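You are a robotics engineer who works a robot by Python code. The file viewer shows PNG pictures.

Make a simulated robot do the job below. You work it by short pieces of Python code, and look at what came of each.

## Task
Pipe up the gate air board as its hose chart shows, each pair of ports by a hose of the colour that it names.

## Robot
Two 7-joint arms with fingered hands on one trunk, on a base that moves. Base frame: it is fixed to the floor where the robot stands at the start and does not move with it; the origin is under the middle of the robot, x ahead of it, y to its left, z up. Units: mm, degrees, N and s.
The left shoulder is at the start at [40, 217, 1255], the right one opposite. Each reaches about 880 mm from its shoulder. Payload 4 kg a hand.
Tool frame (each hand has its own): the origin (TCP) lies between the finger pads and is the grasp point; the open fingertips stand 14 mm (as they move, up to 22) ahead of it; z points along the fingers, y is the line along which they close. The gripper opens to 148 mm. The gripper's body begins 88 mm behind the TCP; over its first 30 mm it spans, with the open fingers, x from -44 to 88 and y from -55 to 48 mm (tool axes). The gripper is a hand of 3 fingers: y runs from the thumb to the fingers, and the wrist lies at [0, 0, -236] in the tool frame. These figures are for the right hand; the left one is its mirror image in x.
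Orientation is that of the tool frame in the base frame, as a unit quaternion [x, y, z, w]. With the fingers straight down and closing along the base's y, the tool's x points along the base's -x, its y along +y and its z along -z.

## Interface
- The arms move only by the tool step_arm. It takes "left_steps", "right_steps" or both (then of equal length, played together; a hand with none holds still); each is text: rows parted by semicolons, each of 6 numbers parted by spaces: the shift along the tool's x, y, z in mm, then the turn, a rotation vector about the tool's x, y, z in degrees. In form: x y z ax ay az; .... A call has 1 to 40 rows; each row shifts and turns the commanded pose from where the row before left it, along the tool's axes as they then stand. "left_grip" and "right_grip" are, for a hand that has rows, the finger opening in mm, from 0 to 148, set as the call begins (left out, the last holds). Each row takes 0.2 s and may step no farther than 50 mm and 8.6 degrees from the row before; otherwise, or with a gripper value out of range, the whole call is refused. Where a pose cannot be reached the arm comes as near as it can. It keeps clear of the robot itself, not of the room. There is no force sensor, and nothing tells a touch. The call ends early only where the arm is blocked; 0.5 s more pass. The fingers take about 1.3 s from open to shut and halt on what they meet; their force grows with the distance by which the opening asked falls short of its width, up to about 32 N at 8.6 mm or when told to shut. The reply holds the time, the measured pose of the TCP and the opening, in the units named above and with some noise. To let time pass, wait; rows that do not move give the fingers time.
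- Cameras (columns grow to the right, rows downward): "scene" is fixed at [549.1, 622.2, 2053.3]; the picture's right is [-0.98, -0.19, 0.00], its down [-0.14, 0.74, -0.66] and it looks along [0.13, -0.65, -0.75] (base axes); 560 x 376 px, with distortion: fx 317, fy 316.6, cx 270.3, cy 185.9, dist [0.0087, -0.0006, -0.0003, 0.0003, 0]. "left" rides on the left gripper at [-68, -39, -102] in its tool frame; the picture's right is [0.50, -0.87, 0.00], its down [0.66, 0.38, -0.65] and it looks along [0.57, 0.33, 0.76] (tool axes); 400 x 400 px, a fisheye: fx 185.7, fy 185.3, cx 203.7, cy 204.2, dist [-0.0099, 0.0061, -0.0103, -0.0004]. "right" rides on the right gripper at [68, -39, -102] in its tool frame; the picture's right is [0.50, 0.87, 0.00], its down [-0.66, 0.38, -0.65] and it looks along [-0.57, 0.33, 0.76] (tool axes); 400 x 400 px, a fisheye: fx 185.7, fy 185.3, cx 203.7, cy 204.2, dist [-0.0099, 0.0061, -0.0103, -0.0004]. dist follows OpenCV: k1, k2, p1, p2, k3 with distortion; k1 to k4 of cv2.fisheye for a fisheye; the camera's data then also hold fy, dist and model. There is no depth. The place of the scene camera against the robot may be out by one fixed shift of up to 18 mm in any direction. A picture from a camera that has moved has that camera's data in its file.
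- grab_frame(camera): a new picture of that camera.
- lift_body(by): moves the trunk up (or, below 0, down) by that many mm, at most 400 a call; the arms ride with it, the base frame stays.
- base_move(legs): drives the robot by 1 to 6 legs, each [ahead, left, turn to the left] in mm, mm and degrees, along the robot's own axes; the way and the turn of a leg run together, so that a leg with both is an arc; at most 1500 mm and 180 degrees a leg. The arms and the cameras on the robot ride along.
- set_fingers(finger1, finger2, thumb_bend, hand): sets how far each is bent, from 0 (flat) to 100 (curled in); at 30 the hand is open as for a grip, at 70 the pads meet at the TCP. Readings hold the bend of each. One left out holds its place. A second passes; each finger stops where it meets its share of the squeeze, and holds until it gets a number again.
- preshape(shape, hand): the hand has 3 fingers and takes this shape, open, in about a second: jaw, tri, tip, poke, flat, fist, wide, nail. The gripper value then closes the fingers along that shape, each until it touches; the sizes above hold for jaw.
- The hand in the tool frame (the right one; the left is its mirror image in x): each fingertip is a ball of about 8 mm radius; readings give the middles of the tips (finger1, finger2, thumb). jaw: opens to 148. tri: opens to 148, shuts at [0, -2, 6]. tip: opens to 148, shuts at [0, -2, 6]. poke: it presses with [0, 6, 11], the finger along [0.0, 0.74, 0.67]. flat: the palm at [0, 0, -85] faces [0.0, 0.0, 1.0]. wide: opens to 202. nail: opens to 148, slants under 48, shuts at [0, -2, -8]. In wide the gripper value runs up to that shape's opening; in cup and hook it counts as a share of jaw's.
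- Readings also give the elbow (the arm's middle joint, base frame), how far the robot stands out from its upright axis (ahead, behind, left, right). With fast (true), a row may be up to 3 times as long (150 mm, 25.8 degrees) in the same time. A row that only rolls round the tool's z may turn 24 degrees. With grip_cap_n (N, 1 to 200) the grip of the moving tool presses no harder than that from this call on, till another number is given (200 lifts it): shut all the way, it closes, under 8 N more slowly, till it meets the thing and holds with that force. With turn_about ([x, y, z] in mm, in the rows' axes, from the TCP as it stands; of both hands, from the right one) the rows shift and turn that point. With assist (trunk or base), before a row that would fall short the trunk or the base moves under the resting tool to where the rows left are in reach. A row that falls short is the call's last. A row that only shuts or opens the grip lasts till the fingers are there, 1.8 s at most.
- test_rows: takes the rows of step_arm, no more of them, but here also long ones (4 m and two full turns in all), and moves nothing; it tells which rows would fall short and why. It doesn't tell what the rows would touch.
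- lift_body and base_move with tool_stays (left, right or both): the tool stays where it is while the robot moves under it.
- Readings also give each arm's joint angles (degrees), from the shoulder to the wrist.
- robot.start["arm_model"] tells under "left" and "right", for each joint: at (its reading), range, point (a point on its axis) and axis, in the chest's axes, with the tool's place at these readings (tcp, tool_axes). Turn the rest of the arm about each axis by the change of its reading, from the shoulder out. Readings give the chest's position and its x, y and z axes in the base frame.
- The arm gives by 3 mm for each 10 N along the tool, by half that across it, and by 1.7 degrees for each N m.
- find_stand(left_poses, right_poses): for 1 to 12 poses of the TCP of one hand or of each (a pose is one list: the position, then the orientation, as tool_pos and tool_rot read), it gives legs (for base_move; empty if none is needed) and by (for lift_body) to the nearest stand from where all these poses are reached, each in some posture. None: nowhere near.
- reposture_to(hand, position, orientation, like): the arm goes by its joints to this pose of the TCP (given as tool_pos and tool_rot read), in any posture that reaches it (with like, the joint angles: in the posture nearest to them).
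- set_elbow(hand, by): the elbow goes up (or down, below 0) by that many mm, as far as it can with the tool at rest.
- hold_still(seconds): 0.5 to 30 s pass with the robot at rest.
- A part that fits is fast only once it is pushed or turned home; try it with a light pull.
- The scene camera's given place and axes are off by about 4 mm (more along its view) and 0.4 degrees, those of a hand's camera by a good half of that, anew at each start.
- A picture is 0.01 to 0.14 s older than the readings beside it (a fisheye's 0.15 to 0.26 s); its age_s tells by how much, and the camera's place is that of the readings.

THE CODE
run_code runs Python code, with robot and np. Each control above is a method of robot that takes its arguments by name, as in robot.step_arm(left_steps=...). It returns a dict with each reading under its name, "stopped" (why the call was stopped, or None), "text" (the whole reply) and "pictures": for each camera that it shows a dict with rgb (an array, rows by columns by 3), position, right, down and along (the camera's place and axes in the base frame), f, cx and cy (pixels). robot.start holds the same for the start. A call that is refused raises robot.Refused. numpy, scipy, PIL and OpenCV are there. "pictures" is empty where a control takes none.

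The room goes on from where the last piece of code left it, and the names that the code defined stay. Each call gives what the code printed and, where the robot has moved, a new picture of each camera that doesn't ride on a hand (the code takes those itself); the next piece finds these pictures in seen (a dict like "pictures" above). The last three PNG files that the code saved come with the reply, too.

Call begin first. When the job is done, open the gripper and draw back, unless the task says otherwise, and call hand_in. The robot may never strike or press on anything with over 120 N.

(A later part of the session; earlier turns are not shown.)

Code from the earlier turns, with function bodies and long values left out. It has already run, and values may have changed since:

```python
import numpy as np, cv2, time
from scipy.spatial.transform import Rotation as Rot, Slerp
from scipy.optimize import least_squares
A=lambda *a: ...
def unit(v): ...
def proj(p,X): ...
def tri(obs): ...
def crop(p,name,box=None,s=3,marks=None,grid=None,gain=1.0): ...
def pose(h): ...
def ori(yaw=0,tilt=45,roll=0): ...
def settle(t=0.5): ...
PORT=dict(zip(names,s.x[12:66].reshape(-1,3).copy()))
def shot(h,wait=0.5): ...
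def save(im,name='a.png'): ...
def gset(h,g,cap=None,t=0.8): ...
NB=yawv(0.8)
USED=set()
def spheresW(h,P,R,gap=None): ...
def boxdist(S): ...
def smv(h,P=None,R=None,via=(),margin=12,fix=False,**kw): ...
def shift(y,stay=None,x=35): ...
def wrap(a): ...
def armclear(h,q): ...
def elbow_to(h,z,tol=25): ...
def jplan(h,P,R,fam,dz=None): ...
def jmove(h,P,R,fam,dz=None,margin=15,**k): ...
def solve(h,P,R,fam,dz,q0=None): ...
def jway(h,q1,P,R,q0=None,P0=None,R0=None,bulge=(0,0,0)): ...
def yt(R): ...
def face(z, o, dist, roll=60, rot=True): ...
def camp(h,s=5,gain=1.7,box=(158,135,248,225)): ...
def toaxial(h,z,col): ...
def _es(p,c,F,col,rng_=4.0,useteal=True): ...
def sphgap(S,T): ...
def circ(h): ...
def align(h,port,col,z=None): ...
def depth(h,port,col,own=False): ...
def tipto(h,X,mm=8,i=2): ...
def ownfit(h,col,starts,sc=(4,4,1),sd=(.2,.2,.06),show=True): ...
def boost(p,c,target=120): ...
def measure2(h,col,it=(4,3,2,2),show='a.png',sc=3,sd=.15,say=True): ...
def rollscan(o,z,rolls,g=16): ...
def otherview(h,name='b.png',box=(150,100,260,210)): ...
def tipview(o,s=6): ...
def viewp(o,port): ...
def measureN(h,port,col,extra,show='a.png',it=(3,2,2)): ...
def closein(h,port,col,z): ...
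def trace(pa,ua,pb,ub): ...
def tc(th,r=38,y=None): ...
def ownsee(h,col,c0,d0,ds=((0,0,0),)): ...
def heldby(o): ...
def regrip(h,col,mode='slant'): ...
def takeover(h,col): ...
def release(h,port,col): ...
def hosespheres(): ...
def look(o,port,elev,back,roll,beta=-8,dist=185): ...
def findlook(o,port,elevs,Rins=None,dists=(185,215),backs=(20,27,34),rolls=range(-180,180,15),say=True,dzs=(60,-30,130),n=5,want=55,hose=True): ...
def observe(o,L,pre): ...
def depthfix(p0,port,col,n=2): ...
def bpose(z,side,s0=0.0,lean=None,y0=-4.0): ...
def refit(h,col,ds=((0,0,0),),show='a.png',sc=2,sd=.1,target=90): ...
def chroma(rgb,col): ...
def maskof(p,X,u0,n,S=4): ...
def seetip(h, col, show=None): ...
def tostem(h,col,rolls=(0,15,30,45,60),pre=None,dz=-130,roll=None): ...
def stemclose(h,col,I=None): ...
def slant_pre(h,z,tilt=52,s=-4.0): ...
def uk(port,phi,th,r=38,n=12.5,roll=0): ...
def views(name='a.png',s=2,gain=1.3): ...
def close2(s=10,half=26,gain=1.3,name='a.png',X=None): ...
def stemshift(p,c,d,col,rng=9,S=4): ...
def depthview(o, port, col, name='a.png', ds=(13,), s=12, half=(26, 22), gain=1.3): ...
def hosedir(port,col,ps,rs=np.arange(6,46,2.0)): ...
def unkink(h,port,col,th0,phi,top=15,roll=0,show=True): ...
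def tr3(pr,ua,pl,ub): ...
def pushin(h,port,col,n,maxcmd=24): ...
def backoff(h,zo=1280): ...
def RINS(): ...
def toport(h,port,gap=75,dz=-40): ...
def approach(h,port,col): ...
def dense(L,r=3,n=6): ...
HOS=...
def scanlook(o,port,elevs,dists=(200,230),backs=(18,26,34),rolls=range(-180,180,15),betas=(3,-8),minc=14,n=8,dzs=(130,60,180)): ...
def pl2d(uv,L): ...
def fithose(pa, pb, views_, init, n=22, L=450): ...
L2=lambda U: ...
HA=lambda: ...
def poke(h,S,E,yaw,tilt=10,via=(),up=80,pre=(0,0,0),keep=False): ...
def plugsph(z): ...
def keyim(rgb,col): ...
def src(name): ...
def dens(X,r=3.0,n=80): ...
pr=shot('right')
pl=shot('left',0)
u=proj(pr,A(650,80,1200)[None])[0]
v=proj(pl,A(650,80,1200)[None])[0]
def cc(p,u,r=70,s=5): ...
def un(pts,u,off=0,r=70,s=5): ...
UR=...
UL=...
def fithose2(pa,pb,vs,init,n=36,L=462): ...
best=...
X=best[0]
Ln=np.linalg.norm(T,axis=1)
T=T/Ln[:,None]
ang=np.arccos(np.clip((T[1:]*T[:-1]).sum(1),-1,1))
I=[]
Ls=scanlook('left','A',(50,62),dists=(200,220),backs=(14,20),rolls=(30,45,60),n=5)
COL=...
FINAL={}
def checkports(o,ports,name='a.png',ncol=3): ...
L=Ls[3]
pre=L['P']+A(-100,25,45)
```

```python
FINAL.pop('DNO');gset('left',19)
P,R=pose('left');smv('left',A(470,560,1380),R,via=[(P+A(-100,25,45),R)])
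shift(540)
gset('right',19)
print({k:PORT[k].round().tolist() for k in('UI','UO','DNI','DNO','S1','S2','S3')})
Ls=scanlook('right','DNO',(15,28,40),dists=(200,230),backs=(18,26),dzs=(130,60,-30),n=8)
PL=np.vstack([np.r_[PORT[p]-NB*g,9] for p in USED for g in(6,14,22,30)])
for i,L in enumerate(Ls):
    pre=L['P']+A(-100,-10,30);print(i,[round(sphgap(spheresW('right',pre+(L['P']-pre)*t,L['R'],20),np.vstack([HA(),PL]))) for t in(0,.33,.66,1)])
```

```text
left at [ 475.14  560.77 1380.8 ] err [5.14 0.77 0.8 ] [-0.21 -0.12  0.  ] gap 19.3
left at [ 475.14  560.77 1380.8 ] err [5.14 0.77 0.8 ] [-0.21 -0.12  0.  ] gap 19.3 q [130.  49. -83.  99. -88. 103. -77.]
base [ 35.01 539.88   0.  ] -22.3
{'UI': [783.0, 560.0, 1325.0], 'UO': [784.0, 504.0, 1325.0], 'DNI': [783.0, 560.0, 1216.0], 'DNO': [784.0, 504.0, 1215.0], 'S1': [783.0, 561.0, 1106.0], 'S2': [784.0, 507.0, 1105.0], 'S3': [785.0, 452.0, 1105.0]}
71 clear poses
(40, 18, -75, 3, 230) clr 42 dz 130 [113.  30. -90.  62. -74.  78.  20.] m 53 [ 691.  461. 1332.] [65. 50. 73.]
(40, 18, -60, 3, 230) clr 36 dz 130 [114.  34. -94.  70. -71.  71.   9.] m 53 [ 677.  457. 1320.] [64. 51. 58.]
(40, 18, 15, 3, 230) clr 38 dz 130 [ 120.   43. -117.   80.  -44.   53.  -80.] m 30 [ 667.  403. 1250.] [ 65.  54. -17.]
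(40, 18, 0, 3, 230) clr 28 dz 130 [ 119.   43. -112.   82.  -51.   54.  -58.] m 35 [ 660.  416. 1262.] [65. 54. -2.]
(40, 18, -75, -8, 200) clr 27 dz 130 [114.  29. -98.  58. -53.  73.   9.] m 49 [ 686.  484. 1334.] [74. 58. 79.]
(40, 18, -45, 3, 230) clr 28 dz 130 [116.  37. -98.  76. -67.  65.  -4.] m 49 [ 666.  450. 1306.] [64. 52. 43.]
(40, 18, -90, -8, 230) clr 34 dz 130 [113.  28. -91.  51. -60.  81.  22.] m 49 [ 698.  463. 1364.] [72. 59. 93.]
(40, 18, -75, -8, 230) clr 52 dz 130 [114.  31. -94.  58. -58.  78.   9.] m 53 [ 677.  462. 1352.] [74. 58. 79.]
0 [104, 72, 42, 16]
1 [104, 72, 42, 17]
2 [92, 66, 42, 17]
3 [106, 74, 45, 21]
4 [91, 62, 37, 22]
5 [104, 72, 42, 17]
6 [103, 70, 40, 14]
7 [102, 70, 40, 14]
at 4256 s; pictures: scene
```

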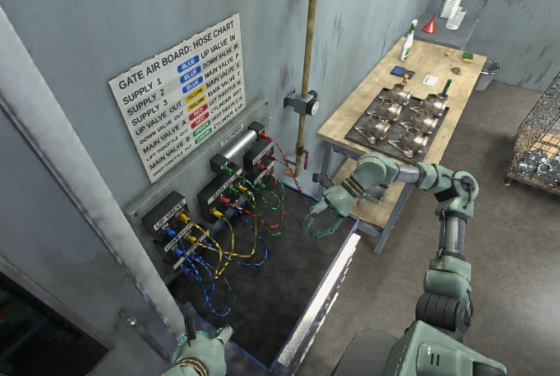

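```python
L=dict(Ls[3]);L['P']=L['P']+A(-22,0,10);pre=L['P']+A(-80,-10,25)
OB=np.vstack([HA(),PL])
way,c,ac=jplan('right',pre,L['R'],1,L['dz']);g=min(sphgap(spheresW('right',P_,R_,20),OB) for P_,R_ in way);print('hoses',g,sphgap(spheresW('right',L['P'],L['R'],20),OB))
if g>20:
    observe('right',L,pre)
    save(np.array(crop(shot('right'),None,s=2,gain=1.3)),'b.png')
    checkports('right',['UO','UI','DNO','DNI','S3','S2','S1','P'],ncol=4)
```

```text
q [ 146.   74. -121.  114.  -60.   64.  -47.] -> [ 126.   55. -106.  104.  -64.   55.  -38.] box [ 500.  345. 1297.] [ 558.  406. 1299.] hand clr {} arm clr {}
hoses 110.12380220803314 38.14079719391886
q [ 146.   74. -121.  114.  -60.   64.  -47.] -> [ 126.   55. -106.  104.  -64.   55.  -38.] box [ 500.  345. 1297.] [ 558.  406. 1299.] hand clr {} arm clr {}
right at [ 558.19  405.35 1297.4 ] err [ 0.01 -0.51 -0.  ] [-0.07 -0.18  0.04] gap 19.2 q [ 136.   53. -119.  105.  -54.   49.  -43.]
elbow [ 258.35   50.62 1412.3 ]
right at [ 637.83  417.11 1271.9 ] err [-0.35  1.25 -0.5 ] [-0.22  0.08  0.29] gap 19.2 q [ 124.   45. -114.   88.  -51.   52.  -54.]
UO depth [14.27  0.56 -0.29] n 61 regs 0
UI depth [14.24  0.29 -0.36] n 54 regs 0
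DNO depth [13.4  -0.08 -0.09] n 47 regs 0
DNI depth [13.79 -0.12 -0.61] n 43 regs 0
S3 depth [13.32 -0.81 -0.07] n 25 regs 0
S2 depth [14.11 -0.94 -0.26] n 21 regs 0
S1 depth [15.66 -0.26 -0.25] n 27 regs 0
P depth [ 5.36  0.24 -0.08] n 13 regs 0
at 4264 s; pictures: scene, b.png, a.png
```

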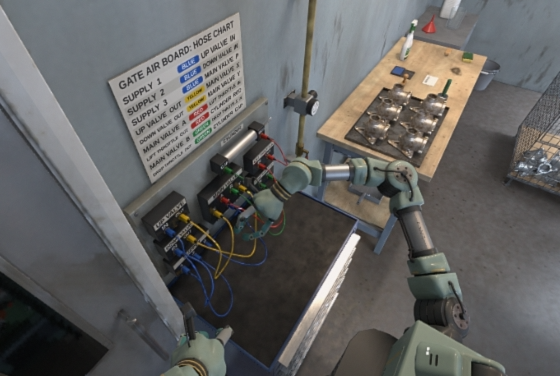

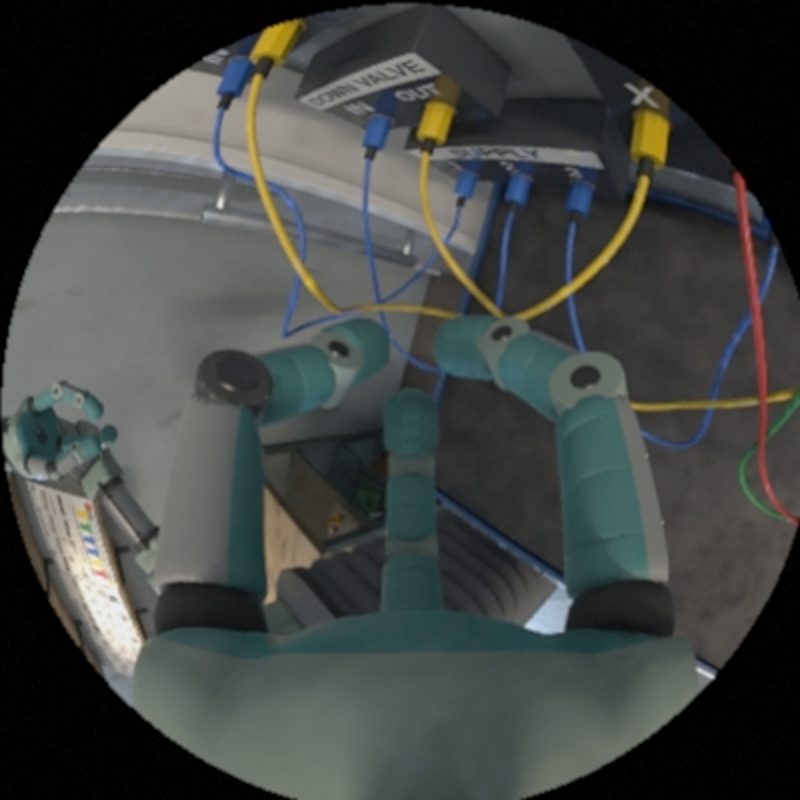

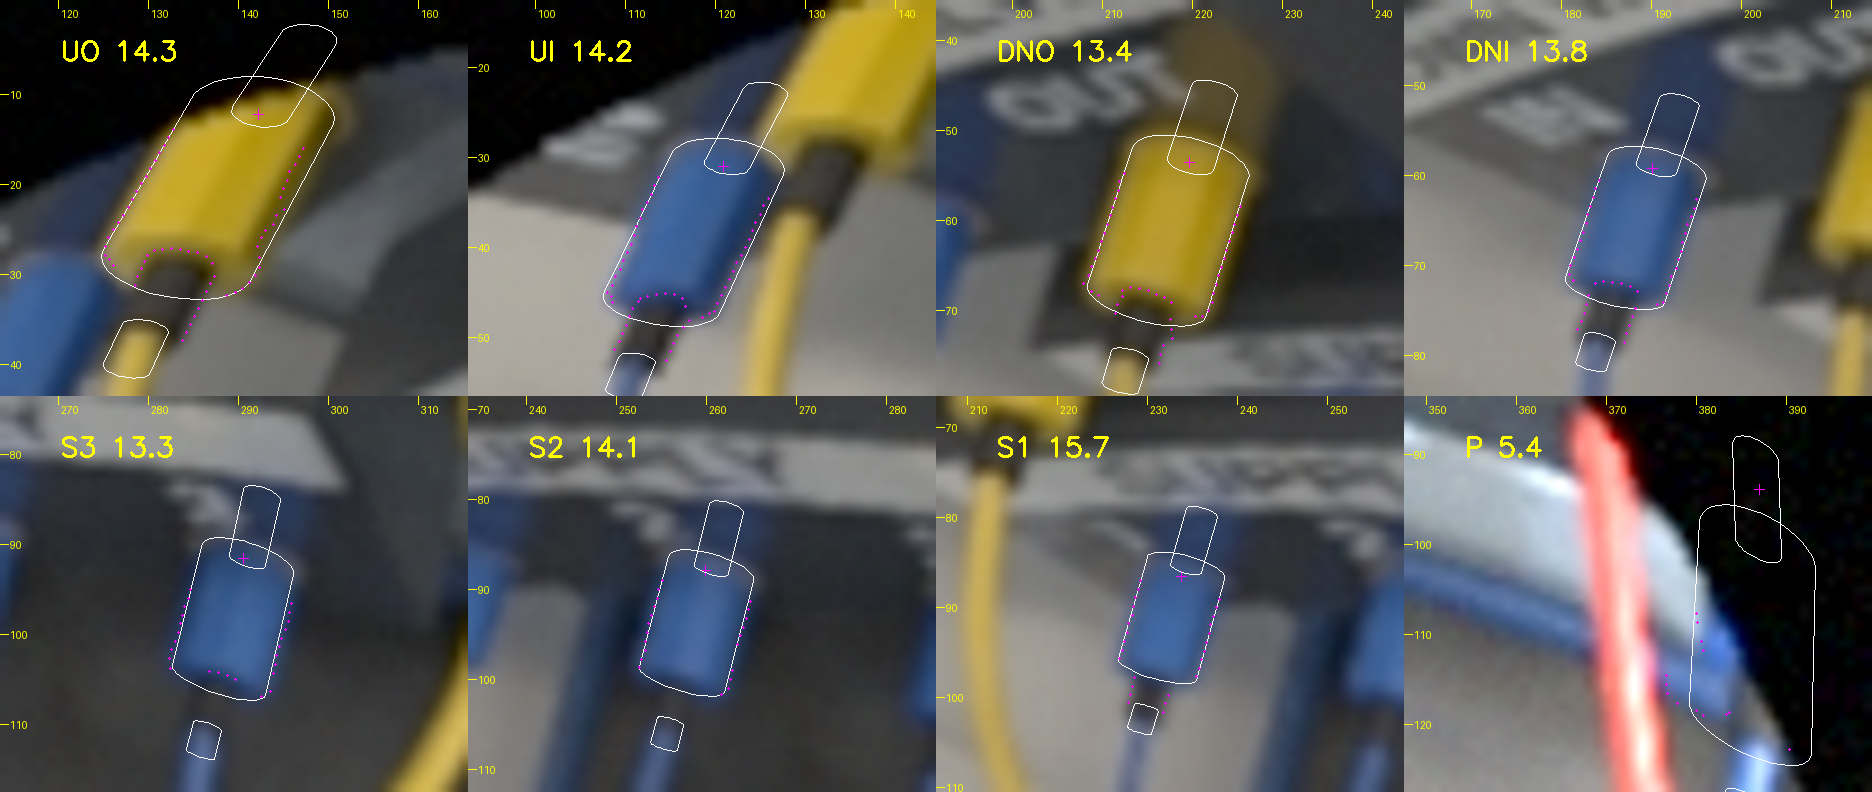

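```python
FINAL['P'].pop()
P,R=pose('right');cam=P+R.apply([68,-39,-102]);ax=R.apply([-0.57,0.33,0.76]);dP=unit(PORT['P']-cam);print(cam)
rv=unit(np.cross(ax,dP))*np.radians(20);Q=Rot.from_rotvec(rv);P2=cam+Q.apply(P-cam)+A(-20,-10,15);R2=Q*R
print(P2,yt(R2),[round(sphgap(spheresW('right',P+(P2-P)*t,Rot.from_rotvec(rv*t)*R,20),OB)) for t in(0,.5,1)])
if sphgap(spheresW('right',P2,R2,20),OB)>15:
    smv('right',P2,R2)
    checkports('right',['P','Y','B'],ncol=3)
pr=shot('right');pl=shot('left',0)
w=A(680,570,1170);save(np.hstack([cc(pr,proj(pr,w[None])[0],80,4),cc(pl,proj(pl,w[None])[0],80,4)]),'b.png')
```

```text
[ 672.91  336.5  1365.63]
[ 650.38  385.52 1266.35] [ 44.  51. -26.] [39, 45, 33]
right at [ 652.83  384.05 1265.5 ] err [ 2.46 -1.48 -0.85] [ 0.25 -0.17 -0.25] gap 19.2 q [ 134.   45. -127.   98.  -69.   37.  -38.]
P depth [13.59 -0.7  -0.12] n 39 regs 0
Y depth [13.27 -0.89  0.48] n 58 regs 0
B depth [13.27 -1.02  0.49] n 44 regs 0
at 4267 s; pictures: scene, a.png, b.png
```

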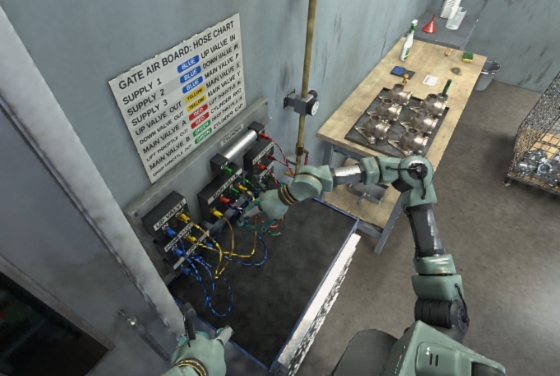

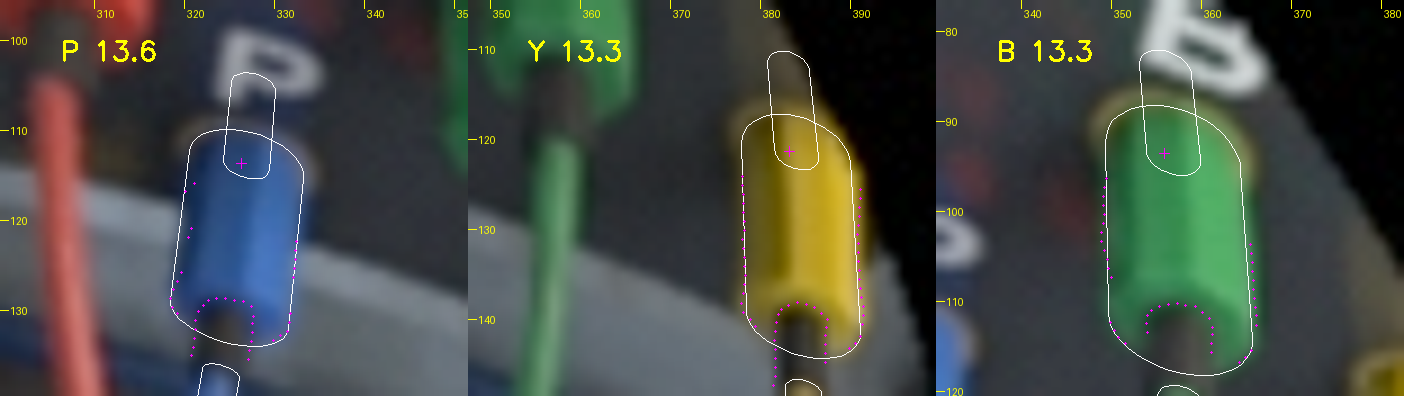

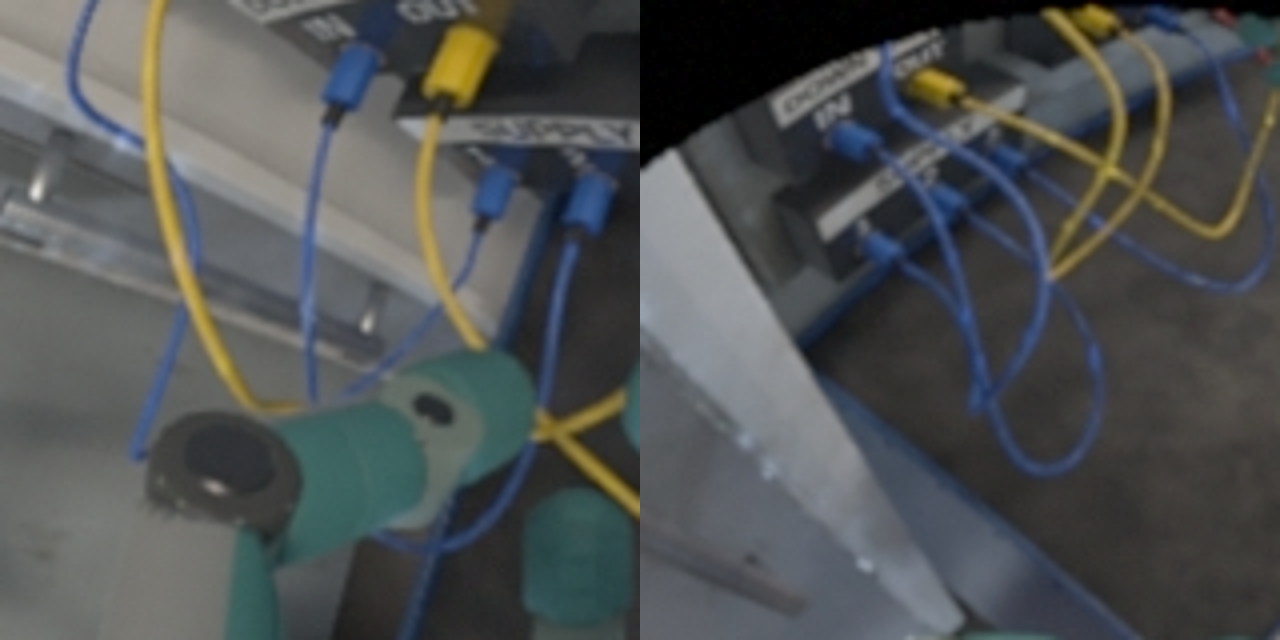

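```python
smv('right',A(560,440,1290),ori(75,55),via=[(pose('right')[0]+A(-70,5,20),pose('right')[1])])
P,R=pose('left');print(P,yt(R))
smv('left',A(480,720,1230),ori(-55,62))
pr=shot('right');pl=shot('left',0)
w=A(670,580,1180);u=proj(pr,w[None])[0];v=proj(pl,w[None])[0];print(u,v);save(np.hstack([cc(pr,u,80,5),cc(pl,v,80,5)]),'b.png')
```

```text
right at [ 559.47  441.06 1288.9 ] err [-0.53  1.06 -1.1 ] [-0.    0.4   0.37] gap 19.2 q [ 124.   50. -108.   99.  -52.   56.  -53.]
[ 474.82  712.19 1380.5 ] [-60.  34.  46.]
left at [ 480.89  717.31 1228.6 ] err [ 0.89 -2.69 -1.4 ] [ 0.13 -0.12  0.05] gap 19.3 q [ 96.  74. -77. 132. -95.  47.  -6.]
[226.04  78.9 ] [213.4   61.08]
at 4272 s; pictures: scene, b.png
```

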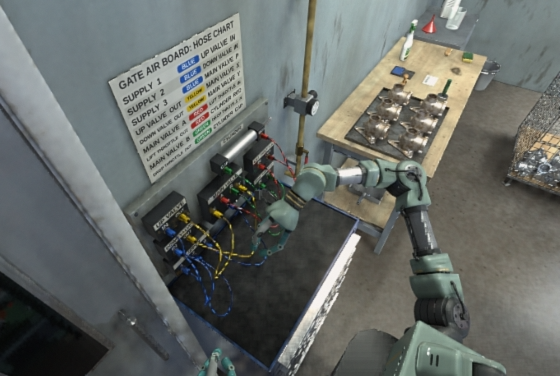

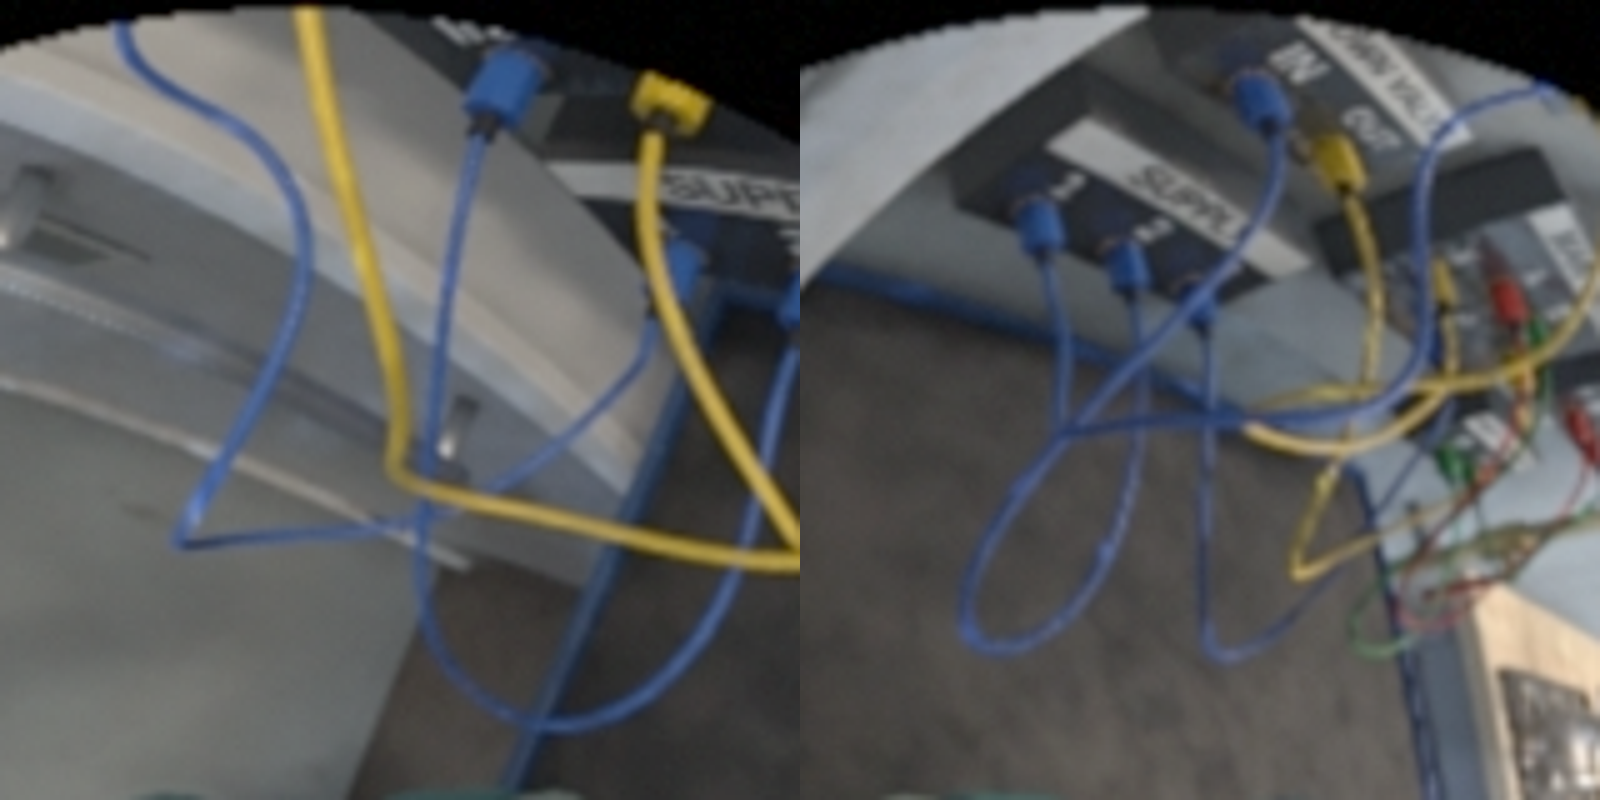

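```python
def un2(pts,u,off=0,r=80,s=5):
    x=int(np.clip(u[0],r,400-r));y=int(np.clip(u[1],r,400-r));return (np.array(pts,float)-A(off,0))/s-0.5+A(x-r,y-r)
UR=un2([(122,25),(130,60),(165,90),(220,118),(275,165),(303,235),(298,305),(265,385),(225,455),(195,510),(180,545),(240,543),(330,535),(420,520),(490,490),(560,440),(620,385),(645,350),(652,322)],u)
UL=un2([(1550,95),(1500,100),(1455,125),(1428,170),(1420,240),(1422,320),(1412,375),(1375,408),(1300,418),(1210,420),(1120,424),(1062,434),(1064,390),(1064,330),(1052,280),(1046,258)],v,800)
print(tri([(pr,UR[10]),(pl,UL[11])]))
X,c=fithose2('UI','S1',[(pr,UR),(pl,UL)],[(715,560,1315),(680,545,1270),(630,560,1230),(610,600,1170),(640,610,1110),(700,570,1090)],n=40);print(c,X[::2].round().astype(int).tolist())
T=np.diff(X,axis=0);Ln=np.linalg.norm(T,axis=1);T=T/Ln[:,None];ang=np.arccos(np.clip((T[1:]*T[:-1]).sum(1),-1,1));print(Ln.sum(),'radius',np.round(Ln[1:]/ang).astype(int).tolist())
I=[]
for p,w in((pr,u),(pl,v)):
    im=cc(p,w,80,5);x=int(np.clip(w[0],80,320));y=int(np.clip(w[1],80,320))
    for q in proj(p,X): cv2.circle(im,(int((q[0]-x+80.5)*5),int((q[1]-y+80.5)*5)),2,(255,0,255),-1)
    I.append(im)
save(np.hstack(I))
```

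```text
(array([ 599.47,  658.68, 1179.66]), [0.8, 1.3])
8.46577883658334 [[749, 559, 1325], [725, 563, 1319], [713, 571, 1301], [711, 569, 1278], [699, 561, 1259], [679, 556, 1248], [656, 558, 1243], [633, 567, 1239], [614, 580, 1233], [604, 597, 1222], [602, 616, 1208], [605, 629, 1188], [613, 631, 1167], [623, 621, 1148], [635, 605, 1135], [651, 591, 1124], [671, 579, 1117], [692, 570, 1112], [714, 562, 1108], [737, 559, 1105]]
465.4911056602496 radius [124, 41, 17, 32, 35, 37, 44, 46, 44, 73, 53, 122, 89, 250, 43, 70, 33, 99, 56, 68, 60, 46, 33, 42, 55, 73, 130, 123, 75, 173, 80, 282, 239, 190, 162, 91, 78, 53]
at 4272 s; pictures: a.png
```

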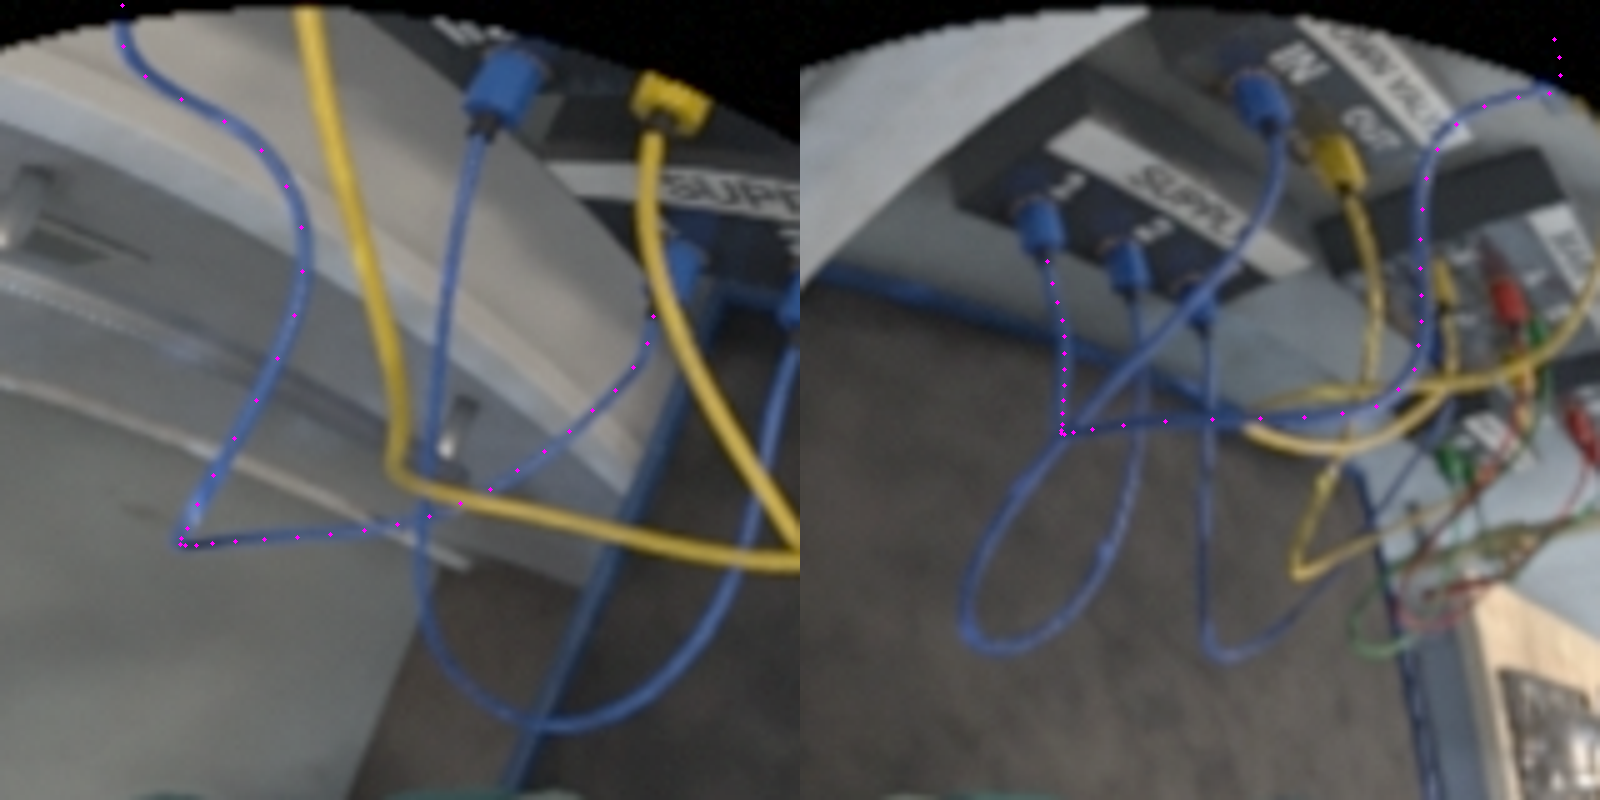

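```python
HOS['U']=dens(X)
smv('right',A(470,330,1300),ori(65,55))
smv('left',A(490,560,1150),ori(-48,62),via=[(A(480,640,1200),ori(-52,62))])
pl=shot('left');v=proj(pl,A(620,610,1190)[None])[0];print(v,pose('left')[0]+pose('left')[1].apply([-68,-39,-102]))
im=np.array(crop(pl,None,(40,0,360,220),s=4,gain=1.3))
for q in proj(pl,X): cv2.circle(im,(int((q[0]-40+.5)*4),int((q[1]+.5)*4)),2,(255,0,255),-1)
q=proj(pl,A(599.5,658.7,1179.7)[None])[0];cv2.circle(im,(int((q[0]-40+.5)*4),int((q[1]+.5)*4)),6,(255,255,0),1)
save(im)
```

```text
right at [ 471.62  329.52 1300.6 ] err [ 1.62 -0.48  0.6 ] [ 0.34 -0.11 -0.06] gap 19.2 q [ 140.   73. -113.  116.  -63.   63.  -42.]
left at [ 494.66  565.26 1152.7 ] err [4.66 5.26 2.7 ] [-0.06  0.16  0.13] gap 19.3
left at [ 494.66  565.26 1152.7 ] err [4.66 5.26 2.7 ] [-0.06  0.16  0.13] gap 19.3 q [  88.   44.  -84.  141. -158.   66.   46.]
[183.92  -1.58] [ 497.45  664.07 1234.8 ]
at 4277 s; pictures: scene, a.png
```

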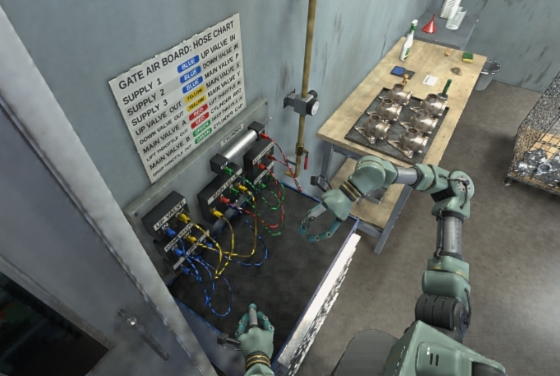

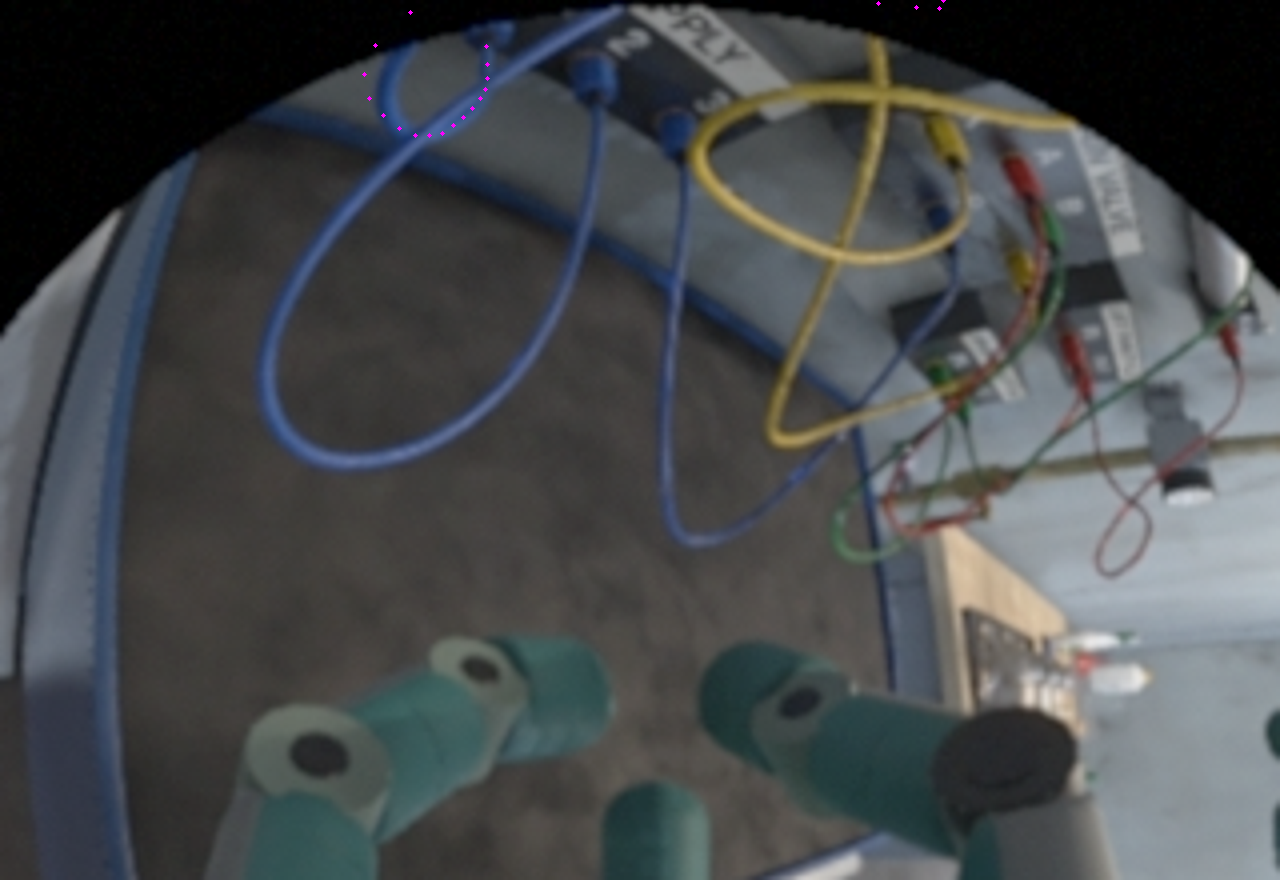

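```python
smv('left',A(430,720,1300),ori(-62,50),via=[(A(470,640,1220),ori(-55,58))])
smv('right',A(430,340,1310),ori(65,48))
gset('left',120,cap=12);gset('right',120,cap=12)
settle(3.0)
OB=np.vstack([HA(),PL])
for h in('left','right'):
    S=spheresW(h,*pose(h),120);print(h,pose(h)[0],'to hoses',round(sphgap(S,OB)),'to furniture',round(min(boxdist(S).values())))
print(FINAL, len(USED))
p=robot.grab_frame(camera='scene')['pictures']['scene']
from PIL import Image
Image.fromarray(p['rgb'][:340,95:375]).resize((1120,1360),Image.BICUBIC).save('b.png')
```

```text
left at [ 422.51  719.39 1295.2 ] err [-7.49 -0.61 -4.8 ] [-0.25 -0.2  -0.24] gap 19.3
left at [ 422.51  719.39 1295.2 ] err [-7.49 -0.61 -4.8 ] [-0.25 -0.2  -0.24] gap 19.3 q [115.  69. -76. 127. -81.  74. -18.]
right at [ 430.25  340.12 1310.6 ] err [0.25 0.12 0.6 ] [-0.5  -0.15 -0.11] gap 19.2 q [ 148.   71. -114.  120.  -67.   72.  -34.]
left [ 423.39  719.11 1294.8 ] to hoses 195 to furniture 208
right [ 429.91  340.41 1309.7 ] to hoses 188 to furniture 291
{'X': [13.1], 'A': [13.3], 'B': [12.8, 13.3], 'Y': [13.6, 13.3], 'P': [13.8, 13.6], 'UO': [14.3], 'UI': [14.2], 'DNO': [13.4], 'DNI': [13.8], 'S3': [13.3], 'S2': [14.1], 'S1': [15.7]} 18
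at 4287 s; pictures: scene, b.png
```

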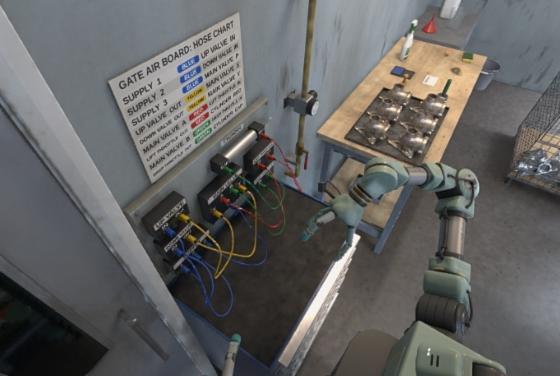

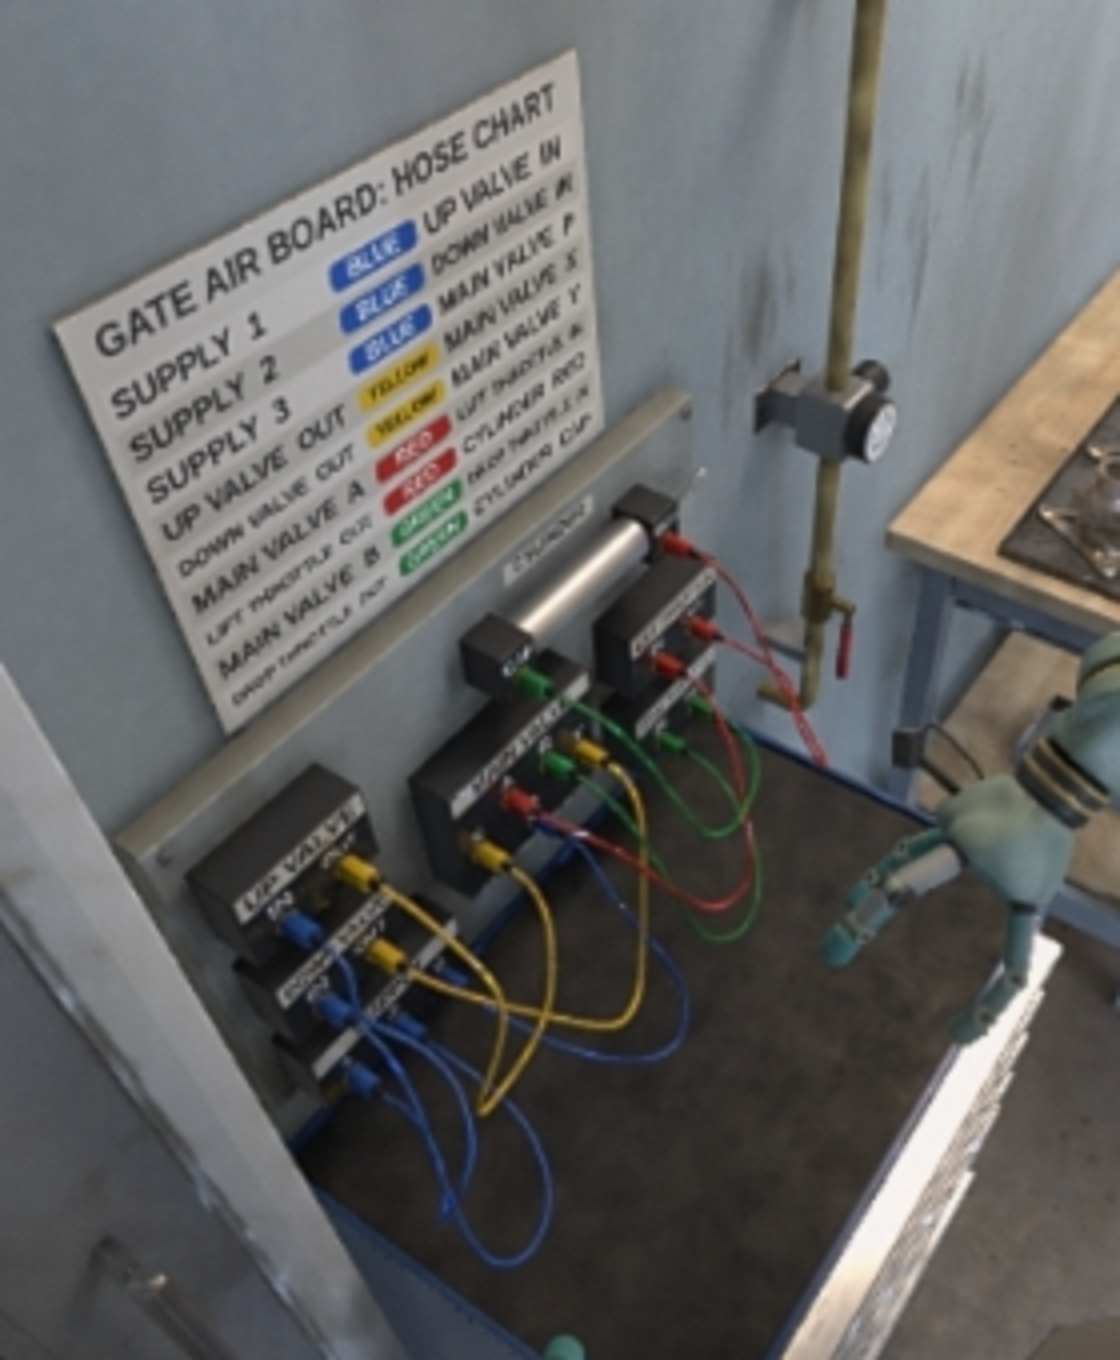

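Request:
hand_in()

```text
Handed in.
```

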